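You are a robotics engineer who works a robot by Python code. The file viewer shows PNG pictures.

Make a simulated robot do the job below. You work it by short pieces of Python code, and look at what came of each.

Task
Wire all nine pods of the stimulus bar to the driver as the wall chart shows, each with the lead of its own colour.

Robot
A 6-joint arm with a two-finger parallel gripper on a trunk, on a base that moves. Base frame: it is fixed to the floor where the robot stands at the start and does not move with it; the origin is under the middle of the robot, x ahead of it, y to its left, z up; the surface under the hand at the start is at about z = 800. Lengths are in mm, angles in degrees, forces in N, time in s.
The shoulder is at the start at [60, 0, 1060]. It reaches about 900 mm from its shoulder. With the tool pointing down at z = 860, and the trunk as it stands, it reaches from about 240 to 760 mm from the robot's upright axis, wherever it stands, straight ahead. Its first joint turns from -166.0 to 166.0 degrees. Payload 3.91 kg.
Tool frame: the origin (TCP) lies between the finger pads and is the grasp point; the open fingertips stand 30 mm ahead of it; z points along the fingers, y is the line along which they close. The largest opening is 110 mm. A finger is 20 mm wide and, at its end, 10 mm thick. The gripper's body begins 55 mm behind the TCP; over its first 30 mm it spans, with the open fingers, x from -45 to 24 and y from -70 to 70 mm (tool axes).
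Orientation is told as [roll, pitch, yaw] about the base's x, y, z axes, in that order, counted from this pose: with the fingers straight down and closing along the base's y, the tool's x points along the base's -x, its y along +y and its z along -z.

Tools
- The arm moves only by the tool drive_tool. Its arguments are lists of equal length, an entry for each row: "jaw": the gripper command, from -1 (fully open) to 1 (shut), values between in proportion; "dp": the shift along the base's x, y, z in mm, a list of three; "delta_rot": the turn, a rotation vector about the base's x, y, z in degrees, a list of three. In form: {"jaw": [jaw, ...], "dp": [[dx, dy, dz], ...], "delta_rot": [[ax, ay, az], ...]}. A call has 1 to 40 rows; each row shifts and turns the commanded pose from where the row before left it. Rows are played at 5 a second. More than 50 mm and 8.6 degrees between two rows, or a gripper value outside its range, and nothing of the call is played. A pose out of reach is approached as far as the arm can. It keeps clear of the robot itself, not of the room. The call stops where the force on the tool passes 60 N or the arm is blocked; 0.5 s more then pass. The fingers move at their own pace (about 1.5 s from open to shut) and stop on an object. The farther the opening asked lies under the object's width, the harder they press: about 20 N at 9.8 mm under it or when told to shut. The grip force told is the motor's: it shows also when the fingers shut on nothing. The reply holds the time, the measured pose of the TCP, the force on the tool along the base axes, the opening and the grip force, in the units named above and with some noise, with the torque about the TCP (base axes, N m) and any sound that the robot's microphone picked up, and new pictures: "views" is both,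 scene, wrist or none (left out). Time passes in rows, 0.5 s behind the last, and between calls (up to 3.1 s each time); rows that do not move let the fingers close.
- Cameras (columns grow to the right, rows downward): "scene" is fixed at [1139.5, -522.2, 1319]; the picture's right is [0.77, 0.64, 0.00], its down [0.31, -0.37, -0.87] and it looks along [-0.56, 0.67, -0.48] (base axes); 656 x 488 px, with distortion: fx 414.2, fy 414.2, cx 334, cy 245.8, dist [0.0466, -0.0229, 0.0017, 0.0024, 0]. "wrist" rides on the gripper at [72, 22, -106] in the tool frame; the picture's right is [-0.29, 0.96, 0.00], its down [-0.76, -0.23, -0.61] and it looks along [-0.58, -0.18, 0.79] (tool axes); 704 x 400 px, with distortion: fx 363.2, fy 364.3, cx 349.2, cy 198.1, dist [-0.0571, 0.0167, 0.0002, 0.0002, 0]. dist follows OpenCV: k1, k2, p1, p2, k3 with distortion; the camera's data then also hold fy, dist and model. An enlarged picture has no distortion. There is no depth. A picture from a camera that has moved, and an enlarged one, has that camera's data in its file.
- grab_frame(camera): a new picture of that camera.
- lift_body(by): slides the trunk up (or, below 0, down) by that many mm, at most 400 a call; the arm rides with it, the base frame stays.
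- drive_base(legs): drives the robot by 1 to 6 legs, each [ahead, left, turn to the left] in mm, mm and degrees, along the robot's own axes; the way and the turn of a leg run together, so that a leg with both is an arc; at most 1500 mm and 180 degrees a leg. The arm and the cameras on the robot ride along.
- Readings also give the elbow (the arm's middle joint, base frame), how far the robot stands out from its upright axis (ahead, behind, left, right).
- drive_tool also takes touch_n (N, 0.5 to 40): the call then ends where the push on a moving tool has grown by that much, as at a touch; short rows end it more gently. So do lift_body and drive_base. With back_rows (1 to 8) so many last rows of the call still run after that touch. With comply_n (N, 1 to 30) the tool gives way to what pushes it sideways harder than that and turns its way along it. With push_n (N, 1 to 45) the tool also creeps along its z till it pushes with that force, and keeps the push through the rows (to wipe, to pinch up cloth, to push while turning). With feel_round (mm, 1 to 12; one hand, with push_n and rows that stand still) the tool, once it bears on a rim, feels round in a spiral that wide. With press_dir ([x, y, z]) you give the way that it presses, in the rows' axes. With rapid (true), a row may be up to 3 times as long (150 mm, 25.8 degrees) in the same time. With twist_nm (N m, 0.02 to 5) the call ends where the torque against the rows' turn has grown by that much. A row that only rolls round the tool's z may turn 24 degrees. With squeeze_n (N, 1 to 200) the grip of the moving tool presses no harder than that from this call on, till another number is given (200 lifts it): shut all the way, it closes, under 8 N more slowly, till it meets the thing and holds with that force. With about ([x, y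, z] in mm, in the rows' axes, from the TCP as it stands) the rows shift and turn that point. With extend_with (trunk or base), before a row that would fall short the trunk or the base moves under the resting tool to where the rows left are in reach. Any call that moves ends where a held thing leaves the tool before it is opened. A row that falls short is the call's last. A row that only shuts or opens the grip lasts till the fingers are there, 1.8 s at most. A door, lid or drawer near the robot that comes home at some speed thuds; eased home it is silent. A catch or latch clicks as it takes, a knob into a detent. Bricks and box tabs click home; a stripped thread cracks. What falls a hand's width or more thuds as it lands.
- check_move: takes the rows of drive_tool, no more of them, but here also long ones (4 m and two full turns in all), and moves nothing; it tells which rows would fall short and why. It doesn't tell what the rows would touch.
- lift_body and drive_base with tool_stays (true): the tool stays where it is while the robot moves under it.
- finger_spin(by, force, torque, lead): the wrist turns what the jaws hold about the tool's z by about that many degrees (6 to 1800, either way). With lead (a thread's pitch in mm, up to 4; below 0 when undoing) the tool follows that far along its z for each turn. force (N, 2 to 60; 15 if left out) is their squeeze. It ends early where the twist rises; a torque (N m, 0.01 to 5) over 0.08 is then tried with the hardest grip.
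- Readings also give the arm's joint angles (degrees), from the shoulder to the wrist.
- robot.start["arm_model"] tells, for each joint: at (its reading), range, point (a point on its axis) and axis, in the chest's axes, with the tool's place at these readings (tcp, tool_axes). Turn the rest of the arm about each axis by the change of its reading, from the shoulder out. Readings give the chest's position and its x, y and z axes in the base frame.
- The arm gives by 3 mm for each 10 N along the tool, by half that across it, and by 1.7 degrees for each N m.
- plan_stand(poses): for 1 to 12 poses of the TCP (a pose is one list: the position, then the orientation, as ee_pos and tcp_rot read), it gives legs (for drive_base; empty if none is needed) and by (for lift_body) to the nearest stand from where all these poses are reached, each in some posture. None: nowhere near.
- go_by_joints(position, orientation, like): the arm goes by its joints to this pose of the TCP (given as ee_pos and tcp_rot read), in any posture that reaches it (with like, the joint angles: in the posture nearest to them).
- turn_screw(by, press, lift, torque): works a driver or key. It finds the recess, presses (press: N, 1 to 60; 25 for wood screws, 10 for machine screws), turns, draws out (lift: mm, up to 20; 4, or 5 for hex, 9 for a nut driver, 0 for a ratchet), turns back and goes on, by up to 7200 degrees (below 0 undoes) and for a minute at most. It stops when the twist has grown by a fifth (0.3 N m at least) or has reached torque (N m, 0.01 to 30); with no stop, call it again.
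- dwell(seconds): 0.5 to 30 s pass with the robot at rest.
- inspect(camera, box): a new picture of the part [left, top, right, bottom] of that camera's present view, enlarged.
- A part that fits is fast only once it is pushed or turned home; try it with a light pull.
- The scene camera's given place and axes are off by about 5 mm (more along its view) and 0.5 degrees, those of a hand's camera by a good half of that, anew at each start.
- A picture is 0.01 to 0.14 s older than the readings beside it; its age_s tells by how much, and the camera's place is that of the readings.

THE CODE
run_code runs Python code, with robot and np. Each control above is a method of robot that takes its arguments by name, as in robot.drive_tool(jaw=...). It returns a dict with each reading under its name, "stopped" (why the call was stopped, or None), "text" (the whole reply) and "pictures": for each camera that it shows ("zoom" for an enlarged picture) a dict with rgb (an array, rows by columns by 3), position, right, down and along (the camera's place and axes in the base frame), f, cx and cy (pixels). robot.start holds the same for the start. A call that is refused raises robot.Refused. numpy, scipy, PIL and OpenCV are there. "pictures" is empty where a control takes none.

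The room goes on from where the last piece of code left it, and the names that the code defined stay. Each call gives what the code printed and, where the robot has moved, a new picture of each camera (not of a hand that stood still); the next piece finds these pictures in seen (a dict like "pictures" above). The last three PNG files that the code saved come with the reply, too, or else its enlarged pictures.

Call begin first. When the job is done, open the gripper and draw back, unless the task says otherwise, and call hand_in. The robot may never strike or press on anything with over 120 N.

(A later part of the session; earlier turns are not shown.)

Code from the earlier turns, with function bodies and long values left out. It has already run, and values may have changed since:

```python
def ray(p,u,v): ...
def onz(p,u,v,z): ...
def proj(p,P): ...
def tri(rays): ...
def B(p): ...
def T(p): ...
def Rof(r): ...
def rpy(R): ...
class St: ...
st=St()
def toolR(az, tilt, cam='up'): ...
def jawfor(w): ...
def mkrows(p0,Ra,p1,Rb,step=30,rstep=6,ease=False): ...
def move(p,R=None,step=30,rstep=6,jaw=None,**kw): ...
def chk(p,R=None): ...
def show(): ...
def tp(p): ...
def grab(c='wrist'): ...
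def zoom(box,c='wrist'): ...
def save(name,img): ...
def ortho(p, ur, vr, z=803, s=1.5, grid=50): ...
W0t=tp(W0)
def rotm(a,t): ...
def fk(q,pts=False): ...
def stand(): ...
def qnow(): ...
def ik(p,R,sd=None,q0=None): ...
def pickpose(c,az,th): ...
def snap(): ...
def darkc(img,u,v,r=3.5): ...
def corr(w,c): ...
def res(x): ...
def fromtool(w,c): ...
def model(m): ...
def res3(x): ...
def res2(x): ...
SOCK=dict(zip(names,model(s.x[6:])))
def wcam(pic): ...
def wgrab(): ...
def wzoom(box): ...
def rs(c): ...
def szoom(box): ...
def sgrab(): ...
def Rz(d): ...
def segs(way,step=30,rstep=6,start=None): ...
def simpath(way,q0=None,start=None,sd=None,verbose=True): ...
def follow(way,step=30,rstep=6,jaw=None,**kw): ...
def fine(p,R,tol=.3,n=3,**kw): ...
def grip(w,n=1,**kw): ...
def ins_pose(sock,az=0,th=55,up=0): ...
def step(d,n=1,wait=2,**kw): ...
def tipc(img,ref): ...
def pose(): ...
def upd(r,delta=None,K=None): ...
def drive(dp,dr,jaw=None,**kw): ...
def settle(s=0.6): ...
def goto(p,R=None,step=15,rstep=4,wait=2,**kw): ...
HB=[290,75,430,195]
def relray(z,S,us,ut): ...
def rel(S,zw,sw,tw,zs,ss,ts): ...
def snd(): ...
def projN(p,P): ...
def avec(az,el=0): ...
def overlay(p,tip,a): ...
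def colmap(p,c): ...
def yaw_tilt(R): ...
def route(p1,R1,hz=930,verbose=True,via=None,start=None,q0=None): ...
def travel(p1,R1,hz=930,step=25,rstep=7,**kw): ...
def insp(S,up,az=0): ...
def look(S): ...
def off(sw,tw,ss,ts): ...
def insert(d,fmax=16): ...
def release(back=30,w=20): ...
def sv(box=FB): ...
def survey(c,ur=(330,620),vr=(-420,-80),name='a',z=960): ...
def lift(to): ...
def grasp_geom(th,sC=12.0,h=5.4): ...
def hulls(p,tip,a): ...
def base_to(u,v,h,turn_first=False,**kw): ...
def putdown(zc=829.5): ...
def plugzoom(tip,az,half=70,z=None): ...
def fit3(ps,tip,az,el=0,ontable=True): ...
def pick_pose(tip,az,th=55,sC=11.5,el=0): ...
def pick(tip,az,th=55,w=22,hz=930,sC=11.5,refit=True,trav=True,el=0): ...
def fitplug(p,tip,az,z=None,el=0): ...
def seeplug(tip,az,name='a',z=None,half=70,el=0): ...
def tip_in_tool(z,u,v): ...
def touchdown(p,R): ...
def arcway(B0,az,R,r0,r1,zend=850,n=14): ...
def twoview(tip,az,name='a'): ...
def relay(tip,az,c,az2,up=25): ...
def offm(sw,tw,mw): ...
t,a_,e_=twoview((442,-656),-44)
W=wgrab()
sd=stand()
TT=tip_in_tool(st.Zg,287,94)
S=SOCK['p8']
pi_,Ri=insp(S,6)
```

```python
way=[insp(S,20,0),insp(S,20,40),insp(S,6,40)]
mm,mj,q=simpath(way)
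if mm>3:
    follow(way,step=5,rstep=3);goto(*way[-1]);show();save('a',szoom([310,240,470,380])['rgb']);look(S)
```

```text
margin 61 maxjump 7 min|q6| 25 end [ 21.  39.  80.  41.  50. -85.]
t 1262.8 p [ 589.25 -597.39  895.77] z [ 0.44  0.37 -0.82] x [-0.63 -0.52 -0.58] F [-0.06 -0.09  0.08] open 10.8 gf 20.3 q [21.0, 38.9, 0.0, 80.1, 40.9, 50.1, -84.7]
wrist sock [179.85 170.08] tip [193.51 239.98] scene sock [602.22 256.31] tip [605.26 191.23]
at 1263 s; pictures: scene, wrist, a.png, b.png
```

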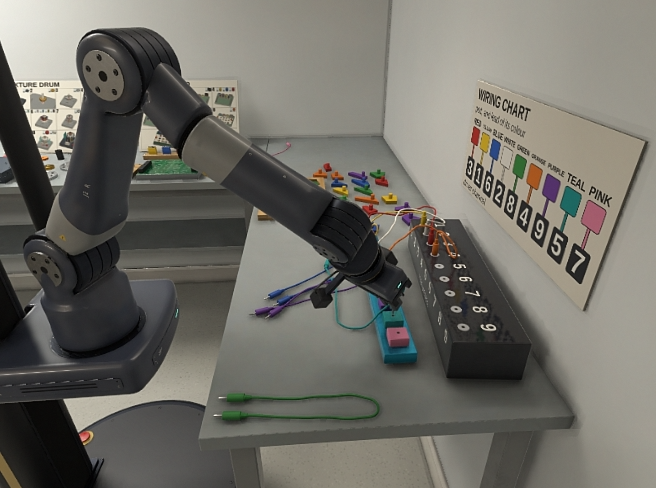

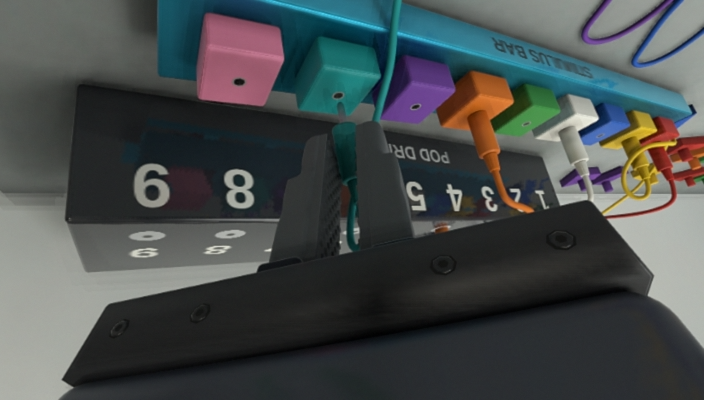

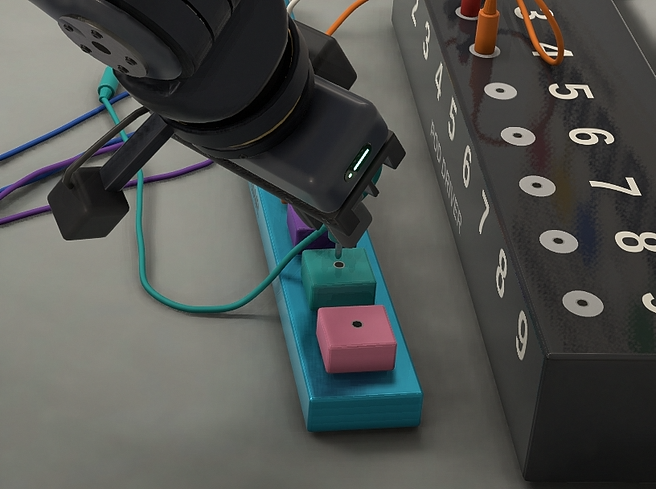

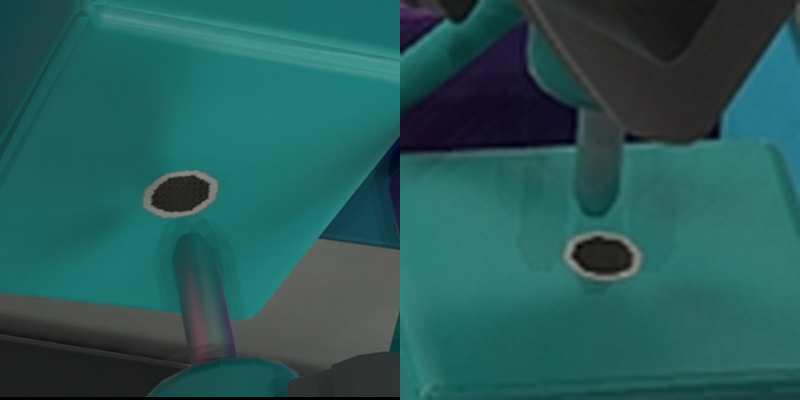

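```python
d=off((180,194),(190,235),(603,256),(595,214))
ok=insert(d)
if ok:
    release(back=25);show();goto(pose()[0]+[-10,0,50],step=8,wait=0);survey((450,-370),ur=(330,640),vr=(-620,-220),z=980)
    save('b',szoom([240,200,460,370])['rgb'])
```

```text
offset [-0.99 -0.39  4.39] miss 0.02
0.9:0,-1,0.5 | 2.0:1,-0,1.4 | 3.7:2,-1,2.1 | 4.9:1,-1,3.2 | 5.8:2,-0,3.1 | 7.6:-0,-1,3.1 | 8.6:-1,-1,4.9 | 9.4:-1,-0,5.8 | 10.4:-2,-0,8.3 | 10.9:-2,0,9.5 | 12.2:-2,0,9.1 | 13.7:-2,0,8.4*['heard: snap'] | 14.9:0,-1,10.0 | 15.6:-2,-2,12.5 | 16.2:-3,-2,16.4
snap True
t 1281.5 p [ 565.39 -614.15  893.4 ] z [ 0.44  0.37 -0.82] x [-0.63 -0.53 -0.57] F [-0.29  0.71 -0.6 ] open 19.9 gf 0.1 q [23.9, 37.5, 0.0, 83.0, 41.7, 50.9, -88.6]
route margin 27 jump 5 yaw -40 mode 0 [-12.  32.  70.   2.  88.  12.]
at 1288 s; pictures: scene, wrist, a.png, b.png
```

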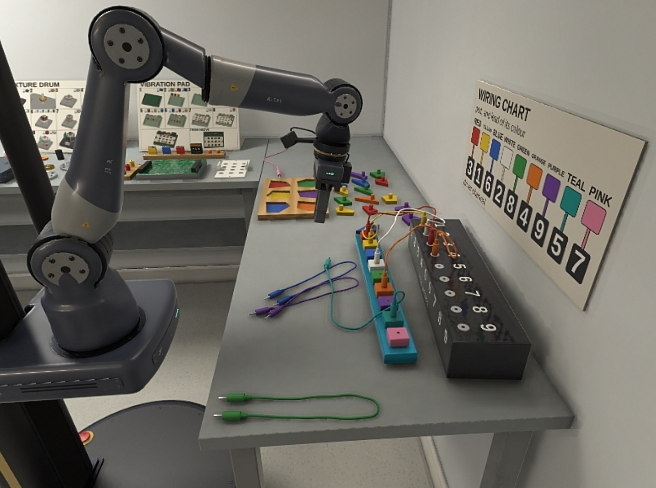

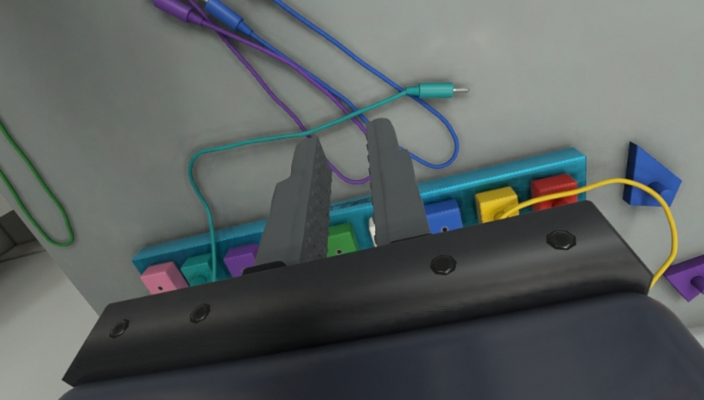

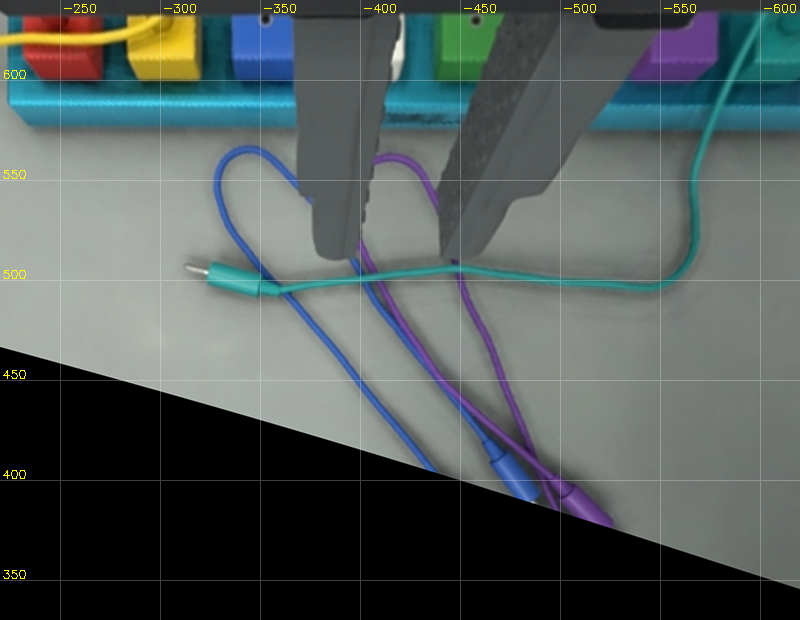

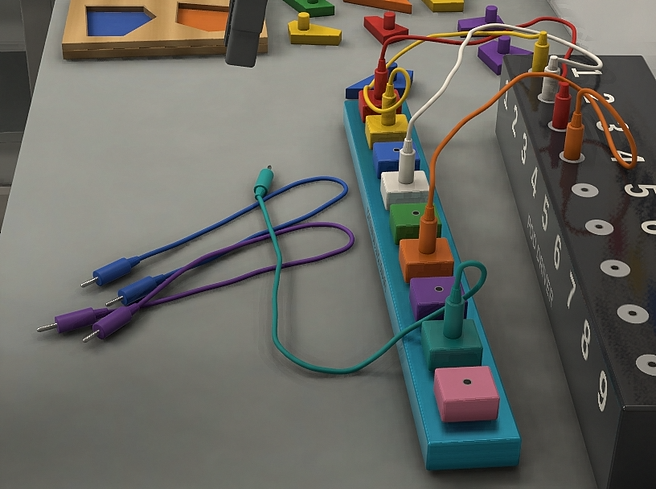

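```python
tip,az=seeplug((507,-312),75,'c')
pp,Rp=pick_pose(tip,az,0,7);grip(22)
travel(pp+[0,0,45],Rp,hz=930);goto(pp+[0,0,20],Rp,step=8)
tip,az=seeplug(tip,az,'a');pp,Rp=pick_pose(tip,az,0,7)
goto((pp[0],pp[1],834),Rp,step=3,touch_n=2);grip(None);show()
step((0,0,25),n=4);save('b',wzoom(HB)['rgb']);show()
```

```text
plug [ 507.36 -311.53  804.6 ] az 75.1 score 0.98
route margin 27 jump 3 yaw -105 mode 0 [-19.  38.  79.  -0.  63. 125.]
plug [ 506.69 -310.31  804.6 ] az 74.9 score 0.89
t 1300.2 p [ 500.64 -334.92  833.6 ] z [ 0.01 -0.   -1.  ] x [0.25 0.97 0.  ] F [-0.04  0.09  0.06] open 10.6 gf 19.9 q [-19.7, 40.9, 0.0, 81.8, -0.3, 56.8, 124.5]
t 1301.5 p [ 500.92 -335.22  858.33] z [ 0.01 -0.   -1.  ] x [0.25 0.97 0.  ] F [-0.67 -0.73 -0.1 ] open 10.6 gf 20.2 q [-19.7, 38.7, 0.0, 80.6, -0.3, 60.3, 124.4]
at 1302 s; pictures: scene, wrist, c.png, a.png, b.png
```

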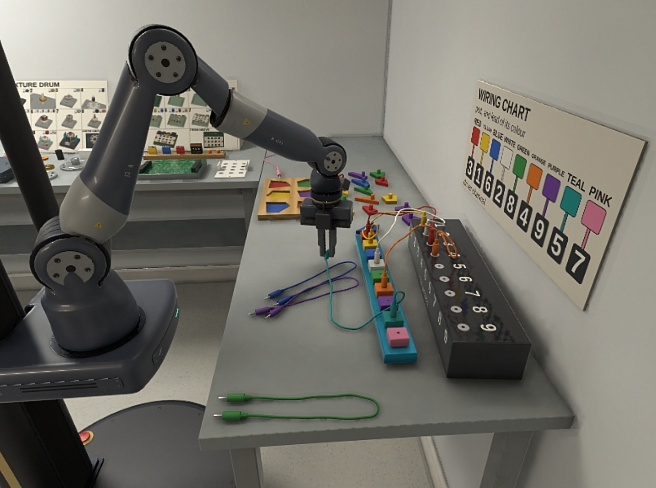

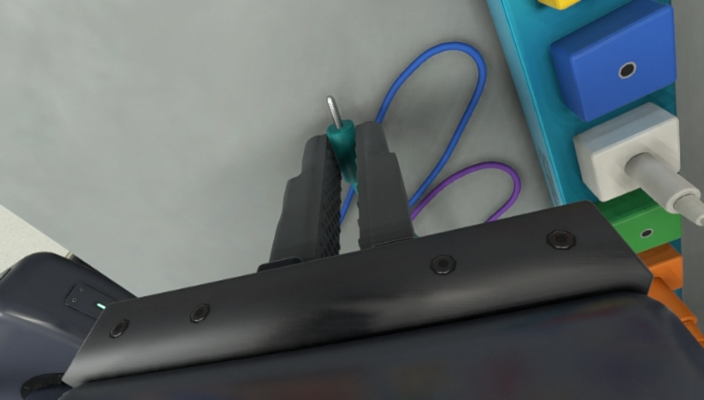

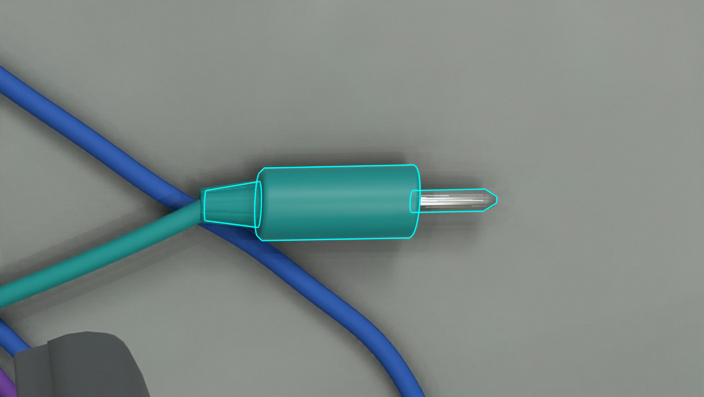

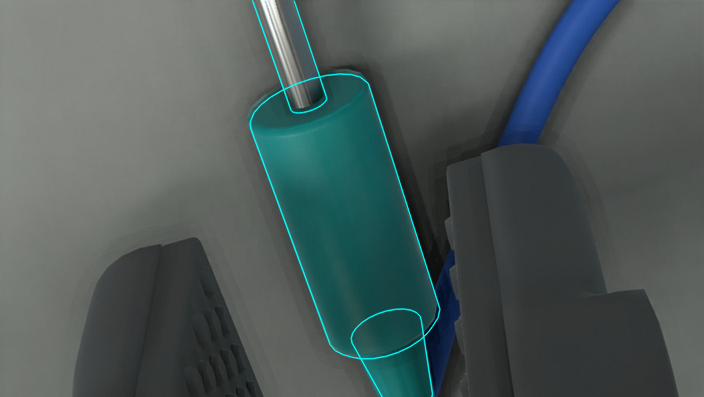

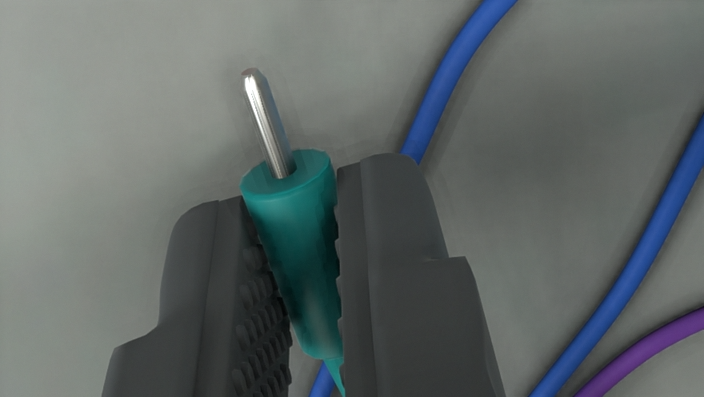

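```python
follow([((450,-305,855),toolR(100,0,'up'))],step=6,rstep=4);putdown(zc=833)
survey((440,-280),ur=(330,640),vr=(-520,-180),z=940)
```

```text
put [ 450.16 -305.36  833.13] [-1.39  0.46  3.62]
route margin 32 jump 3 yaw 80 mode 0 [-22.  36.  70.   4.  83.  22.]
at 1317 s; pictures: scene, wrist, a.png
```

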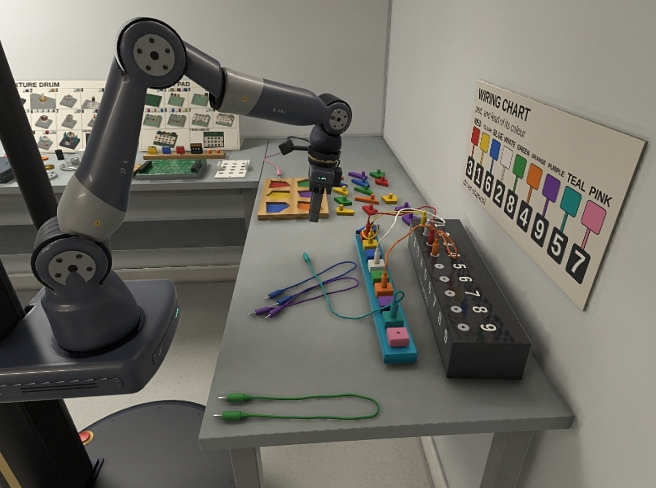

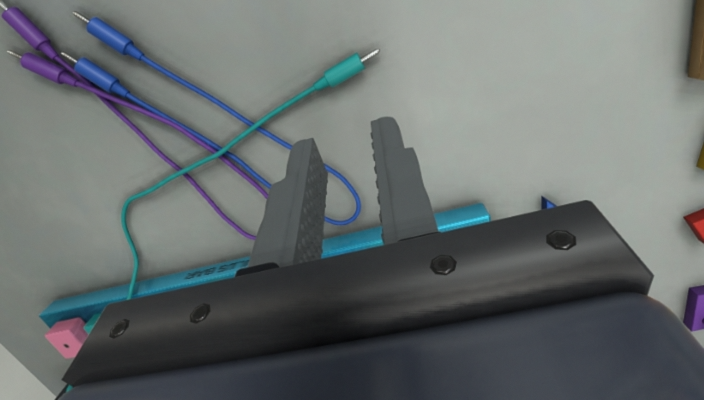

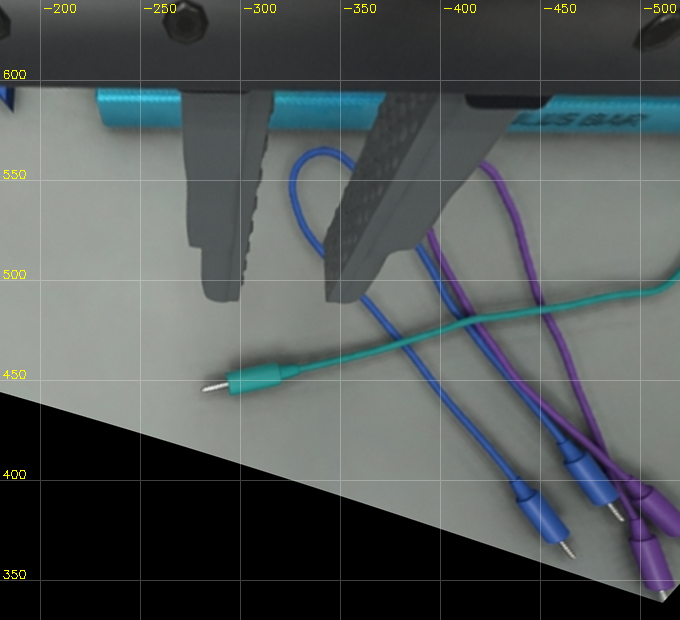

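```python
tip,az=seeplug((445,-281),102,None)
pick(tip,az,th=55,hz=930)
```

```text
plug [ 445.14 -280.59  804.6 ] az 102.3 score 0.96
route margin 23 jump 2 yaw -77 mode 0 [-0. 42. 91. 57. 74. 48.]
plug [ 445.36 -280.24  804.6 ] az 101.9 score 0.80
touch dz 0.5 [-0.36  0.73  1.42] open 10.7 20.1
t 1333.9 p [ 456.29 -328.43  855.14] z [-0.17  0.8  -0.57] x [-0.12  0.56  0.82] F [ 0.21 -0.07 -0.1 ] open 10.7 gf 20.2 q [-0.8, 43.9, 0.0, 91.4, 57.5, 72.6, 46.2]
at 1334 s; pictures: scene, wrist, a.png, b.png
```

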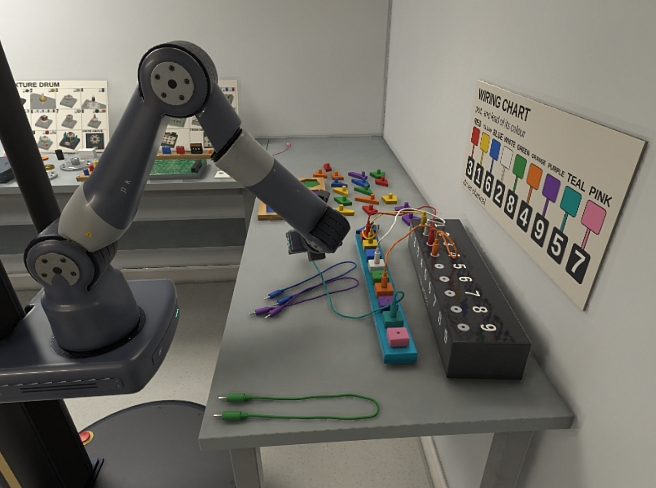

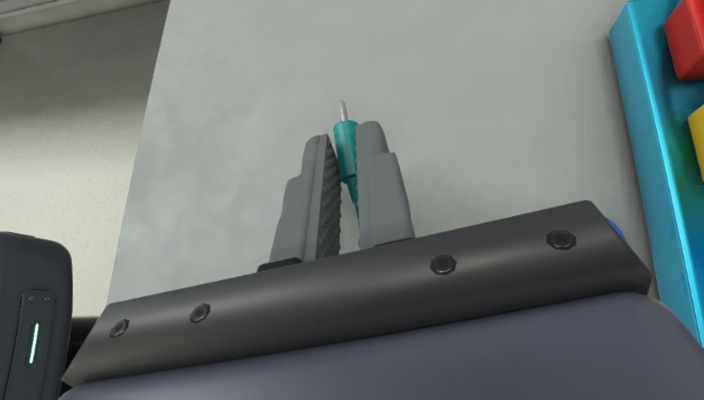

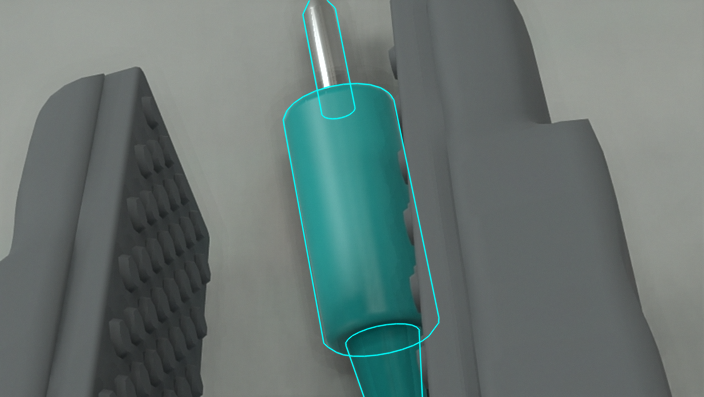

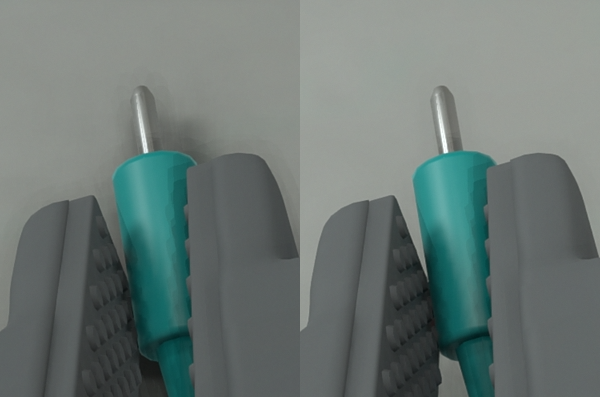

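```python
TT=tip_in_tool(st.Zg,290,87);print(TT)
S=SOCK['d5'];pi_,Ri=insp(S,6)
FB=[300,120,540,360]
ims=[]
travel((490,-430,1070),Ri,hz=980,step=15,rstep=6);ims.append(sv(FB))
way=[((610,-400,1110),Ri),((720,-460,1110),Ri),((705,-520,1040),Ri)]
mm,mj,q=simpath(way)
for w in way:
    goto(*w,step=12);ims.append(sv(FB));show()
save('a',np.hstack(ims))
```

```text
[12.8   0.22 52.1 ]
route margin 22 jump 2 yaw 78 mode 0 [-12.   6.  93.  -9.  48.  16.]
margin 34 maxjump 5 min|q6| 48 end [ 3. 40. 53.  2. 53. -3.]
t 1344.6 p [ 611.06 -400.73 1110.11] z [ 0.58 -0.   -0.82] x [-0.82  0.   -0.58] F [0.3  0.19 0.17] open 10.7 gf 19.8 q [-12.2, 24.2, 0.0, 63.7, -8.3, 57.9, 14.7]
t 1347.3 p [ 719.86 -459.87 1110.22] z [ 0.57  0.01 -0.82] x [-0.82 -0.01 -0.57] F [ 0.55 -0.12  0.07] open 10.7 gf 19.4 q [-3.8, 42.2, 0.0, 36.2, -2.1, 66.6, 3.6]
t 1349.5 p [ 705.72 -520.84 1039.39] z [ 0.57 -0.   -0.82] x [-0.82 -0.   -0.57] F [ 0.17  0.09 -0.24] open 10.7 gf 20.5 q [2.5, 39.6, 0.0, 52.5, 1.6, 53.1, -2.9]
at 1350 s; pictures: scene, wrist, a.png
```

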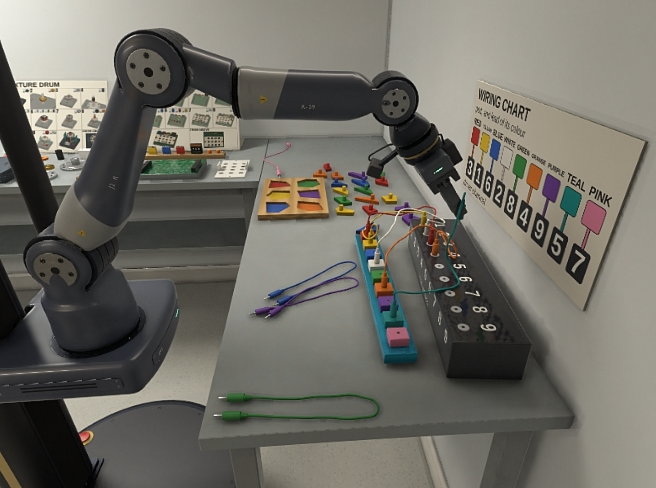

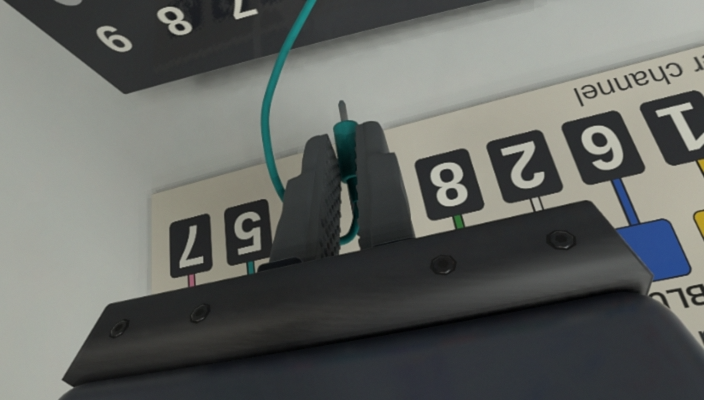

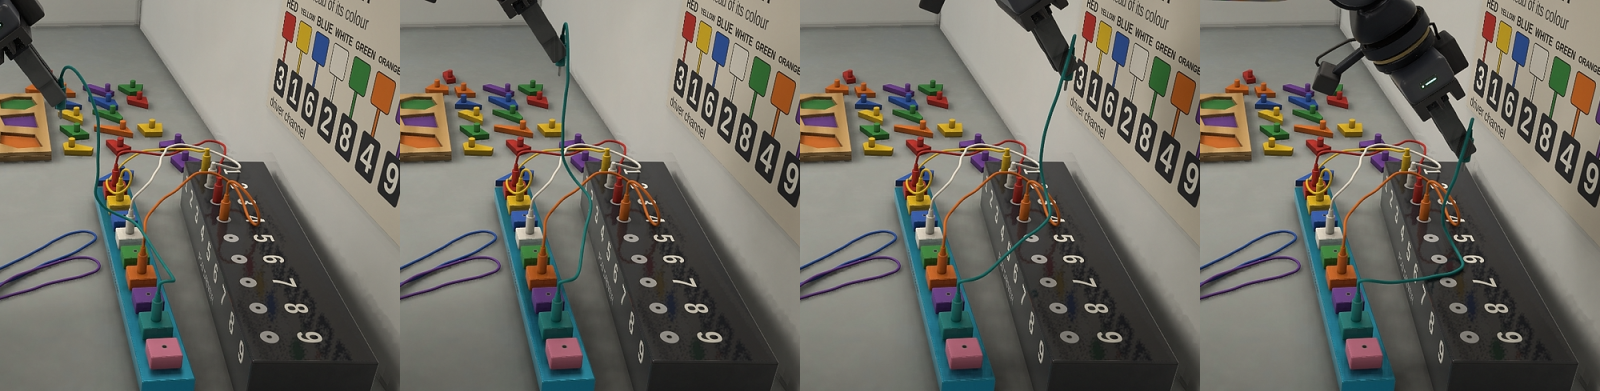

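```python
goto((690,-420,1090),Ri,step=10)
base_to(60,-450,0,tool_stays=True)
way=[insp(S+[0,60,0],150,45),insp(S+[0,60,0],120,88),insp(S+[-5,0,0],70,88)]
mm,mj,q=simpath(way);ims=[]
if mm>3:
    for w in way:
        goto(*w,step=7,rstep=4);ims.append(sv([335,150,535,350]));show()
    save('a',np.hstack(ims))
```

```text
base None [  62.41 -451.42    0.1   951.9 ] []
margin 15 maxjump 5 min|q6| 53 end [  16.   53.   37.   34.   98. -102.]
t 1358.0 p [ 702.13 -438.49 1078.73] z [ 0.4   0.41 -0.82] x [-0.58 -0.58 -0.57] F [-0.16 -0.23 -0.06] open 10.7 gf 20.3 q [8.3, 32.0, 0.0, 57.7, 29.4, 70.2, -58.3]
t 1360.7 p [ 715.6  -443.9  1048.28] z [ 0.02  0.58 -0.82] x [-0.03 -0.82 -0.58] F [ 0.11 -0.03 -0.18] open 10.7 gf 20.0 q [10.7, 50.8, 0.0, 32.0, 35.3, 100.9, -92.9]
t 1364.0 p [ 709.97 -503.87  998.47] z [ 0.02  0.58 -0.82] x [-0.03 -0.82 -0.58] F [-0.2  -0.05 -0.1 ] open 10.7 gf 20.1 q [16.3, 52.8, 0.0, 36.9, 34.3, 98.2, -101.8]
at 1364 s; pictures: scene, wrist, a.png
```

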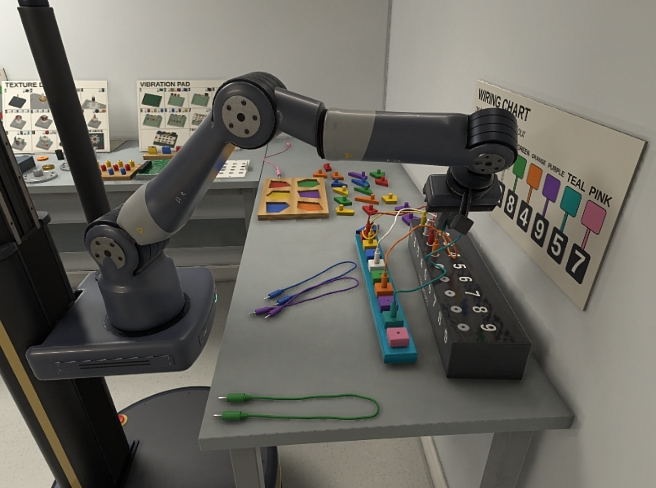

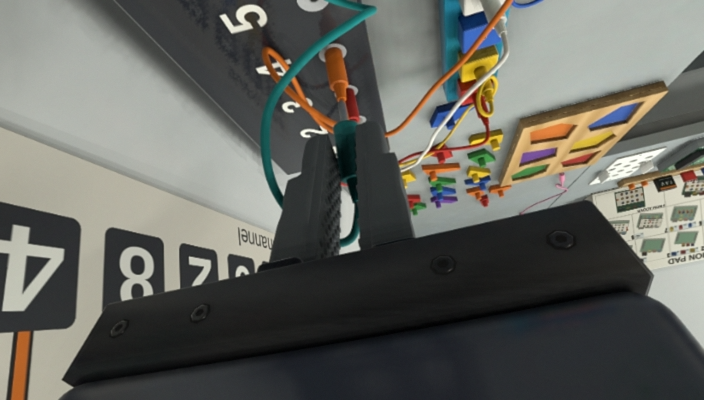

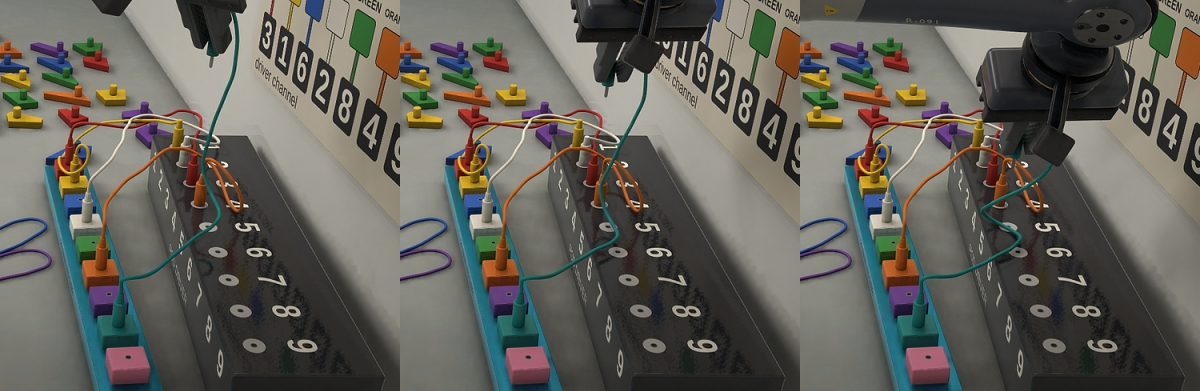

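```python
way=[insp(S+[-20,70,0],130,85),insp(S+[-50,170,0],130,80),insp(S+[-50,60,0],110,85),insp(S+[-45,-20,0],70,88)]
for w in way: print(np.linalg.norm(w[0]+w[1]@TT+[0,0,49]-SOCK['p8']-[0,0,35]))
mm,mj,q=simpath(way);ims=[]
if mm>3:
    for w in way:
        goto(*w,step=7,rstep=4,touch_n=3);ims.append(sv([335,150,535,350]));show()
        if st.r['stopped']:break
    save('a',np.hstack(ims))
```

```text
265.5045425094848
331.7942643352826
236.1020921994723
160.35292536019563
margin 17 maxjump 3 min|q6| 83 end [  19.   47.   48.   33.   96. -107.]
t 1368.4 p [ 694.01 -433.36 1059.02] z [ 0.05  0.57 -0.82] x [-0.07 -0.82 -0.57] F [-0.25  0.16 -0.5 ] open 10.7 gf 20.6 q [10.1, 44.6, 0.0, 40.8, 35.0, 96.6, -91.4]
t 1373.1 p [ 662.8  -332.93 1058.52] z [ 0.1   0.57 -0.82] x [-0.14 -0.81 -0.57] F [ 0.23  0.05 -0.06] open 10.7 gf 20.4 q [-0.2, 35.4, 0.0, 56.1, 34.7, 83.0, -82.7]
t 1378.1 p [ 664.07 -443.96 1037.64] z [ 0.05  0.57 -0.82] x [-0.07 -0.82 -0.57] F [ 0.21 -0.05  0.16] open 10.7 gf 20.4 q [11.7, 39.6, 0.0, 52.8, 34.8, 91.6, -96.8]
t 1382.2 p [ 669.76 -523.25  998.08] z [ 0.03  0.57 -0.82] x [-0.03 -0.82 -0.58] F [-0.09 -0.21  0.37] open 10.7 gf 20.2 q [19.3, 46.4, 0.0, 48.5, 33.6, 95.5, -107.0]
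at 1382 s; pictures: scene, wrist, a.png
```

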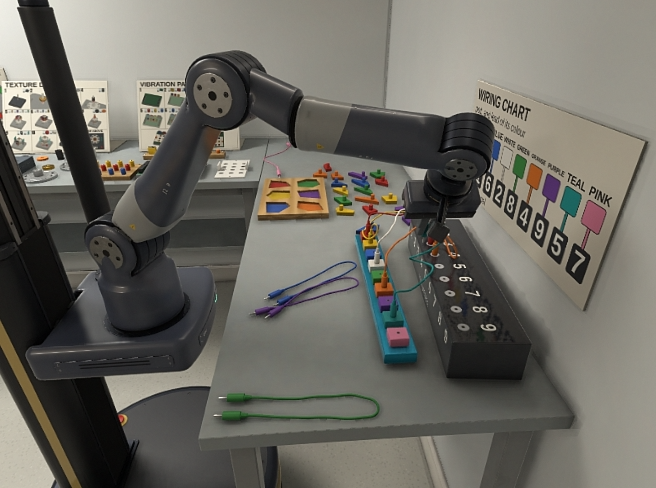

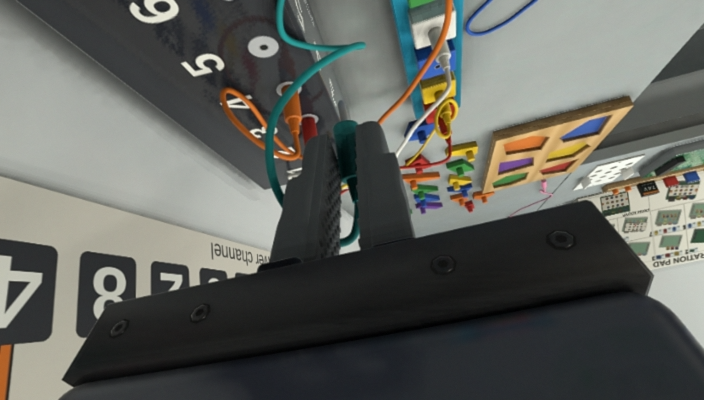

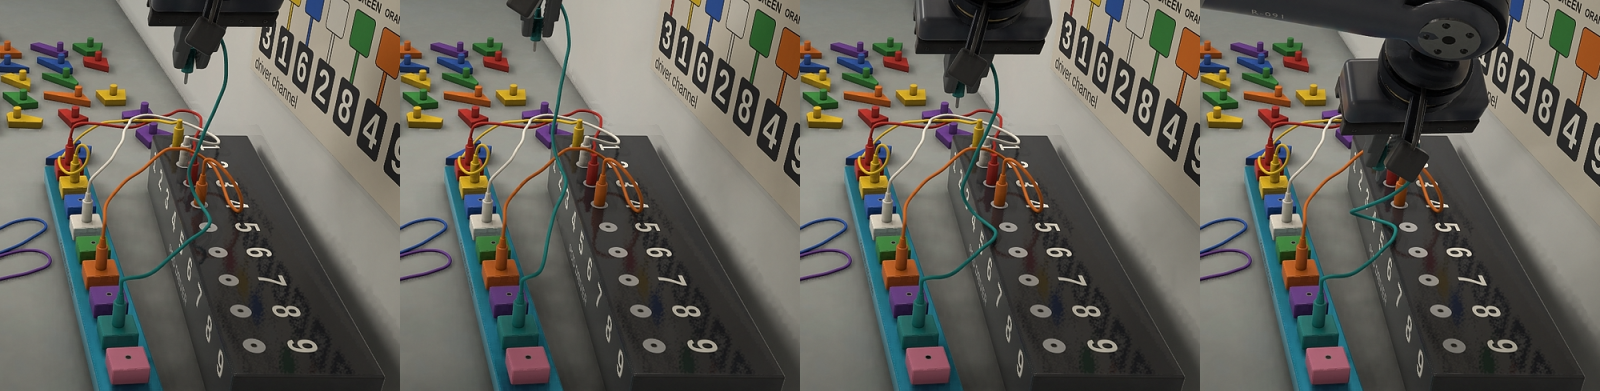

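```python
way=[insp(S+[-45,-65,0],55,88),insp(S+[-45,-65,0],8,88),insp(S+[-10,-50,0],8,88),insp(S+[-3,-20,0],8,88)]
mm,mj,q=simpath(way);ims=[];im2=[]
if mm>3:
    for w in way:
        goto(*w,step=6,rstep=4,touch_n=3);ims.append(wgrab()['rgb'][:280,150:550]);im2.append(sv([350,200,520,370]));show()
        if st.r['stopped']:break
    save('a',np.vstack([np.hstack(ims),np.hstack(im2)]))
```

```text
margin 17 maxjump 5 min|q6| 93 end [  18.   57.   41.   33.   93. -107.]
t 1384.7 p [ 669.68 -568.75  983.04] z [ 0.02  0.57 -0.82] x [-0.03 -0.82 -0.57] F [-0.12  0.33 -0.53] open 10.7 gf 19.9 q [23.3, 49.8, 0.0, 44.8, 32.4, 97.7, -110.3]
t 1387.7 p [ 670.53 -568.74  935.92] z [ 0.02  0.57 -0.82] x [-0.03 -0.82 -0.57] F [ 0.19 -0.25 -0.7 ] open 10.7 gf 20.3 q [23.2, 52.4, 0.0, 48.3, 32.3, 93.1, -113.7]
t 1389.7 p [ 705.01 -553.5   935.92] z [ 0.02  0.57 -0.82] x [-0.03 -0.82 -0.57] F [-0.03 -0.16  0.3 ] open 10.7 gf 19.7 q [20.7, 57.2, 0.0, 39.4, 33.0, 95.2, -109.3]
t 1391.5 p [ 712.5  -523.17  936.25] z [ 0.02  0.57 -0.82] x [-0.03 -0.82 -0.57] F [ 0.47 -0.08 -0.04] open 10.7 gf 20.4 q [17.8, 56.6, 0.0, 40.6, 33.5, 93.0, -106.9]
at 1392 s; pictures: scene, wrist, a.png
```

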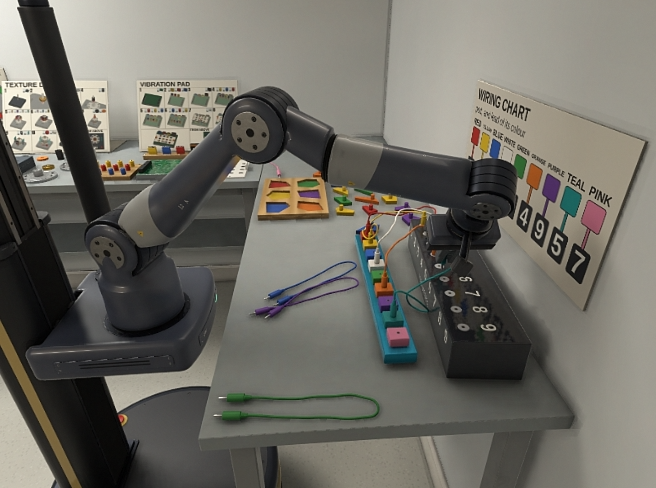

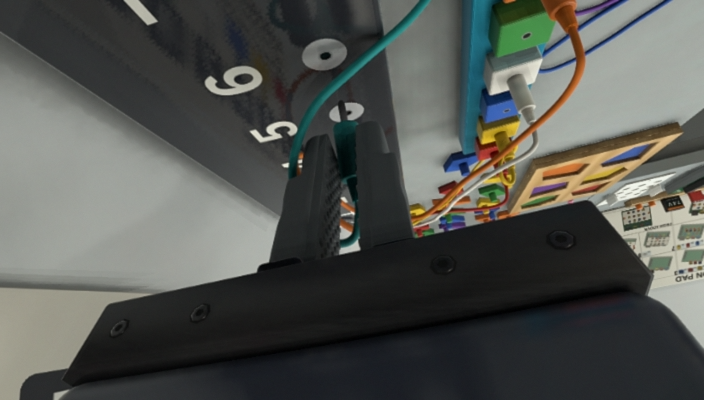

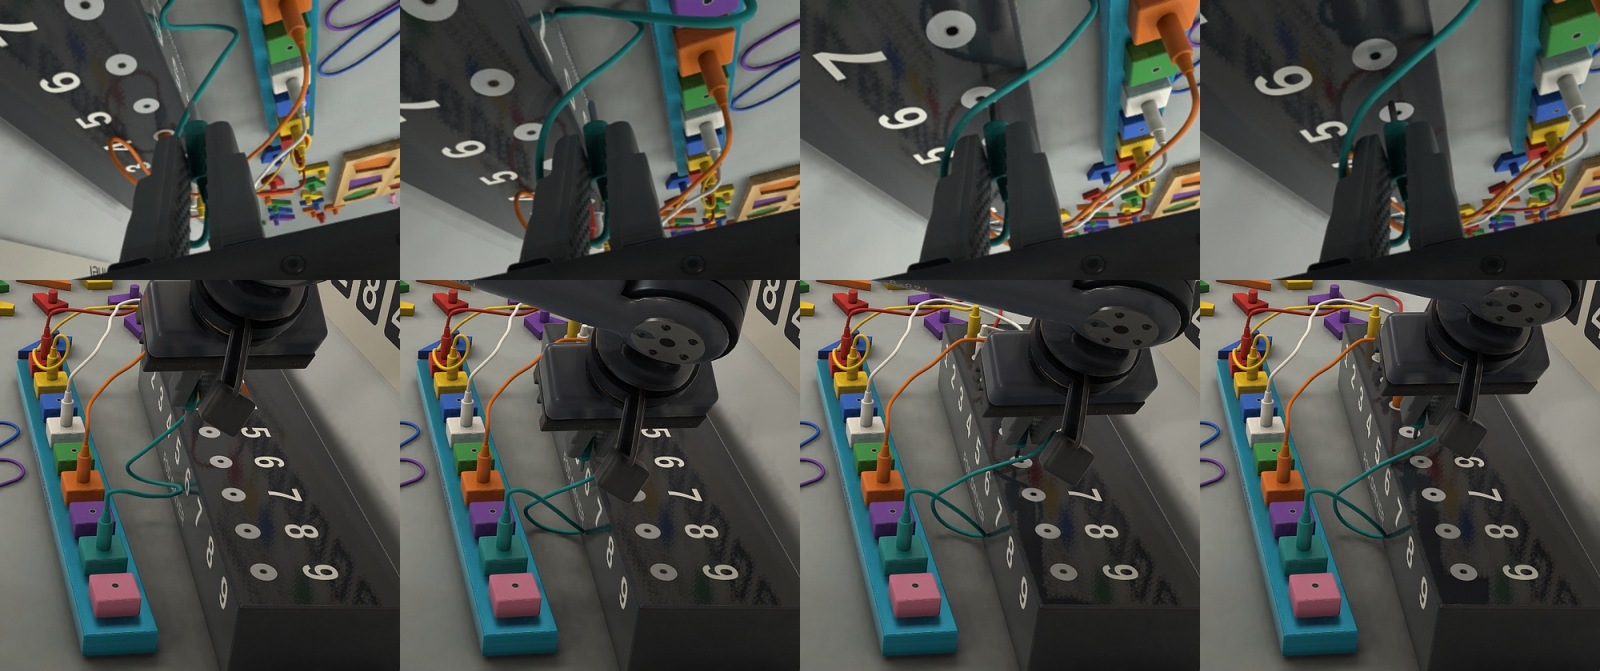

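```python
way=[insp(S+[-5,-10,0],35,88),insp(S+[-10,-5,0],40,45),insp(S+[-10,-5,0],40,0),insp(S+[-10,-5,0],40,-35),insp(S+[-5,-5,0],40,-70)]
mm,mj,q=simpath(way);ims=[]
if mm>3:
    follow(way[:3],step=6,rstep=4);settle();ims.append(sv([350,190,520,360]))
    follow(way[3:4],step=6,rstep=4);settle();ims.append(sv([350,190,520,360]))
    follow(way[4:],step=6,rstep=4);settle();ims.append(sv([350,190,520,360]));show()
    save('a',np.hstack(ims))
```

```text
margin 20 maxjump 6 min|q6| 34 end [ -9.  43.  59. -36.  74.  89.]
t 1404.4 p [ 704.22 -471.38  968.44] z [ 0.19 -0.54 -0.82] x [-0.28  0.77 -0.58] F [-0.36  0.19 -0.37] open 10.7 gf 19.8 q [-9.3, 43.2, 0.0, 58.9, -36.0, 74.0, 88.1]
at 1404 s; pictures: scene, wrist, a.png
```

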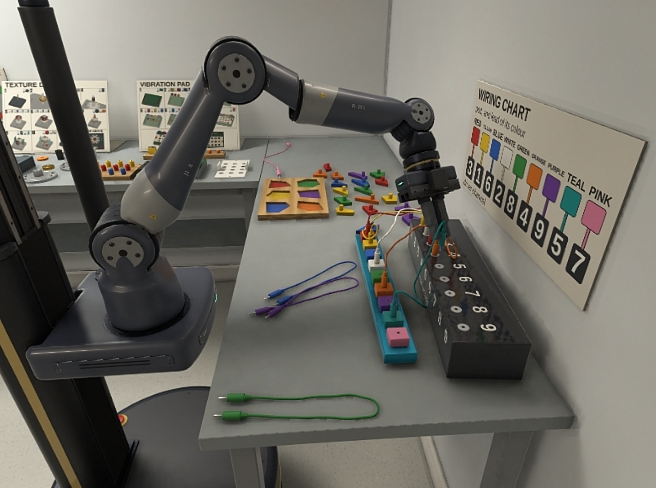

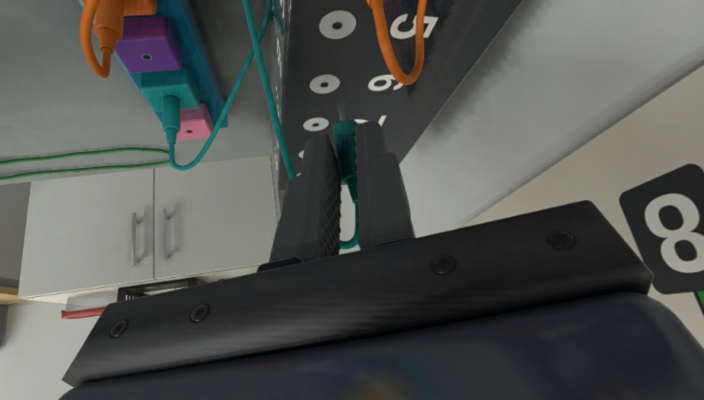

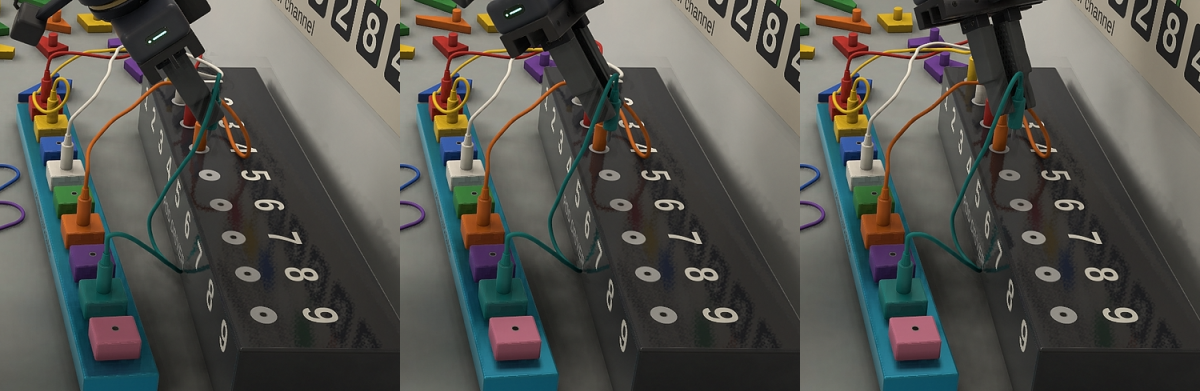

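```python
follow([insp(S+[-3,-3,0],38,-38)],step=6,rstep=4);goto(*insp(S,15,-38),step=6,wait=0);goto(*insp(S,6,-38),step=4);show()
save('a',szoom([350,190,520,340])['rgb']);look(S)
```

```text
t 1408.9 p [ 700.16 -472.54  934.07] z [ 0.45 -0.36 -0.82] x [-0.64  0.5  -0.58] F [ 0.07  0.3  -0.1 ] open 10.7 gf 20.3 q [-5.9, 36.3, 0.0, 76.9, -34.5, 45.4, 64.0]
wrist sock [188.35 157.44] tip [199.18 226.76] scene sock [607.6  257.53] tip [616.55 198.29]
at 1409 s; pictures: scene, wrist, a.png, b.png
```

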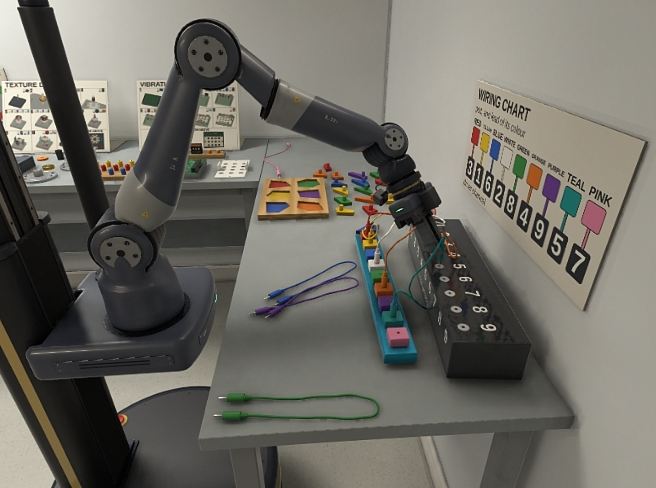

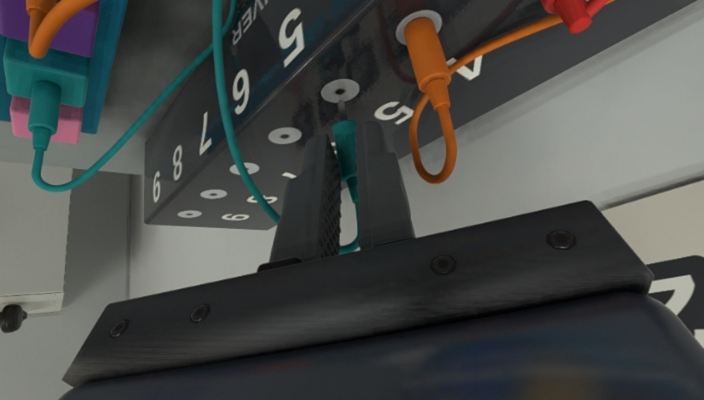

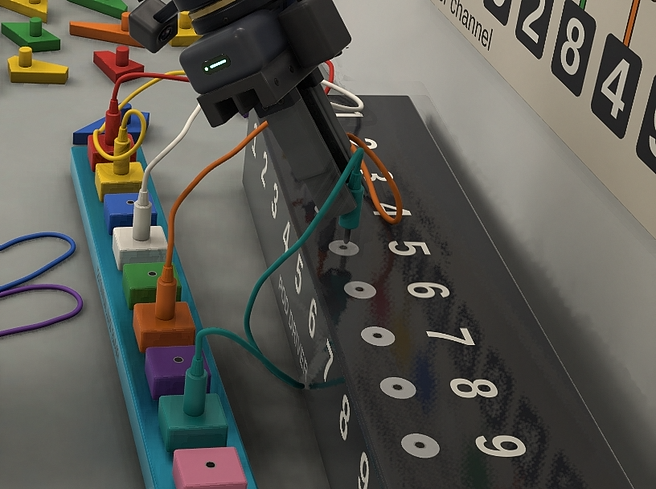

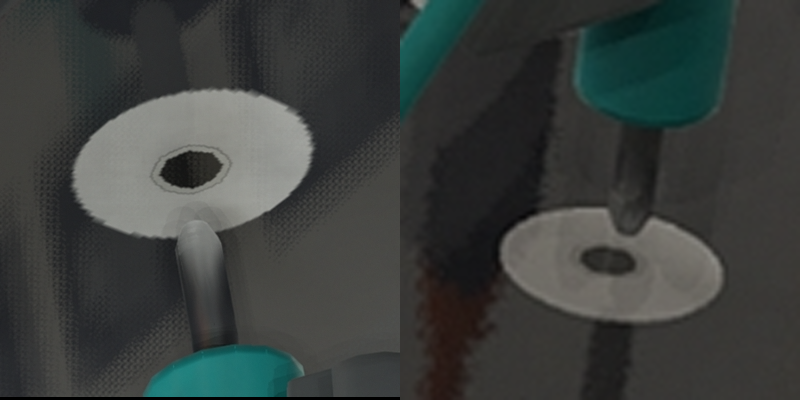

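```python
d=off((191,169),(197,222),(608,260),(628,233))
ok=insert(d)
if ok:
    release(back=35);goto(pose()[0]+[-10,0,70],step=10);show()
    travel((520,-480,1040),toolR(0,0,'down'),hz=1030)
    save('b',szoom([335,190,515,350])['rgb'])
```

```text
offset [ 0.88 -1.41  3.52] miss 0.03
0.2:0,-0,0.0 | 2.0:1,1,0.9 | 3.6:1,-0,1.7 | 4.8:2,0,2.6 | 5.6:2,1,3.6 | 7.2:-0,1,2.4 | 8.6:-1,1,4.2 | 9.5:-0,1,5.5 | 10.4:0,1,7.5 | 11.1:-1,1,10.7 | 12.7:-1,0,8.2 | 14.2:1,0,7.7*['heard: snap'] | 15.4:1,0,10.5 | 16.2:1,0,12.2 | 16.8:1,0,15.9 | 17.3:1,-0,18.0
snap True
t 1431.1 p [ 660.37 -449.86 1009.46] z [ 0.45 -0.35 -0.82] x [-0.64  0.5  -0.58] F [ 0.2  -0.18  0.26] open 20.0 gf 0.1 q [-9.3, 26.3, 0.0, 78.2, -31.4, 54.2, 61.1]
route margin 31 jump 3 yaw 38 mode 0 [ 4. 16. 80. -0. 84. -4.]
at 1436 s; pictures: scene, wrist, b.png
```

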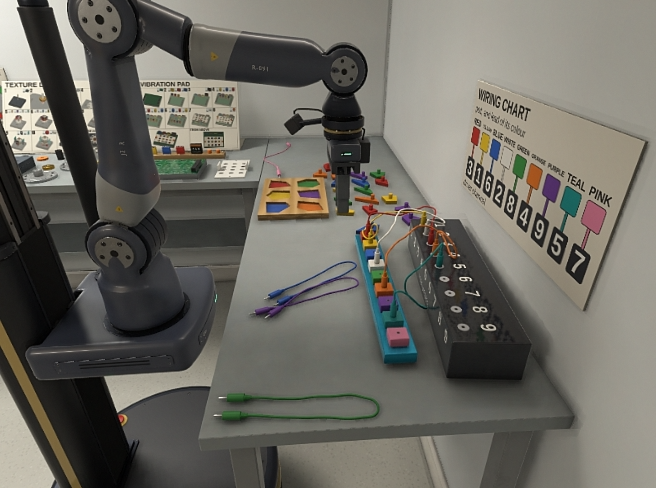

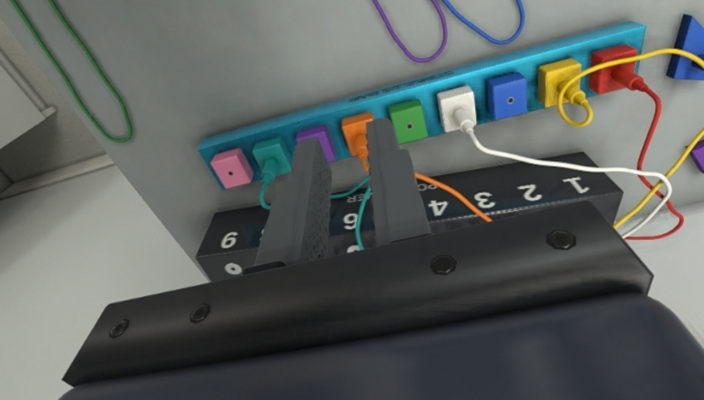

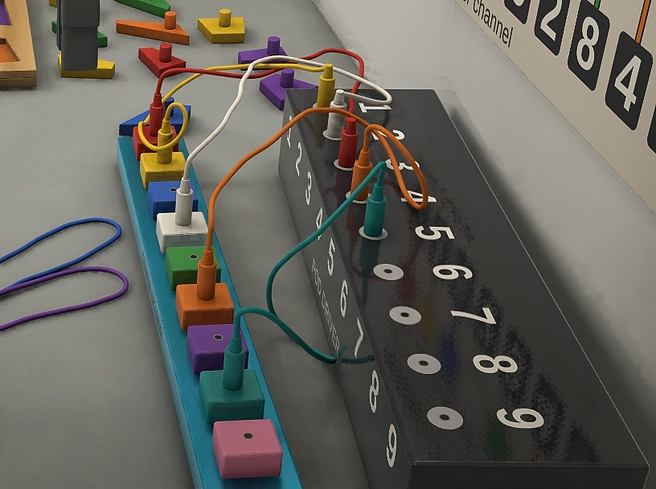

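```python
base_to(-5,-400,0)
survey((385,-470),ur=(300,600),vr=(-600,-300),z=930)
tip,az=seeplug((362,-467),-142,'b')
```

```text
base None [  -4.21 -400.05    0.1   951.7 ] []
route margin 31 jump 1 yaw -0 mode 0 [ 13.  24.  91.  -2.  75. -12.]
plug [ 362.45 -468.68  804.6 ] az -142.8 score 0.95
at 1441 s; pictures: scene, wrist, a.png, b.png
```

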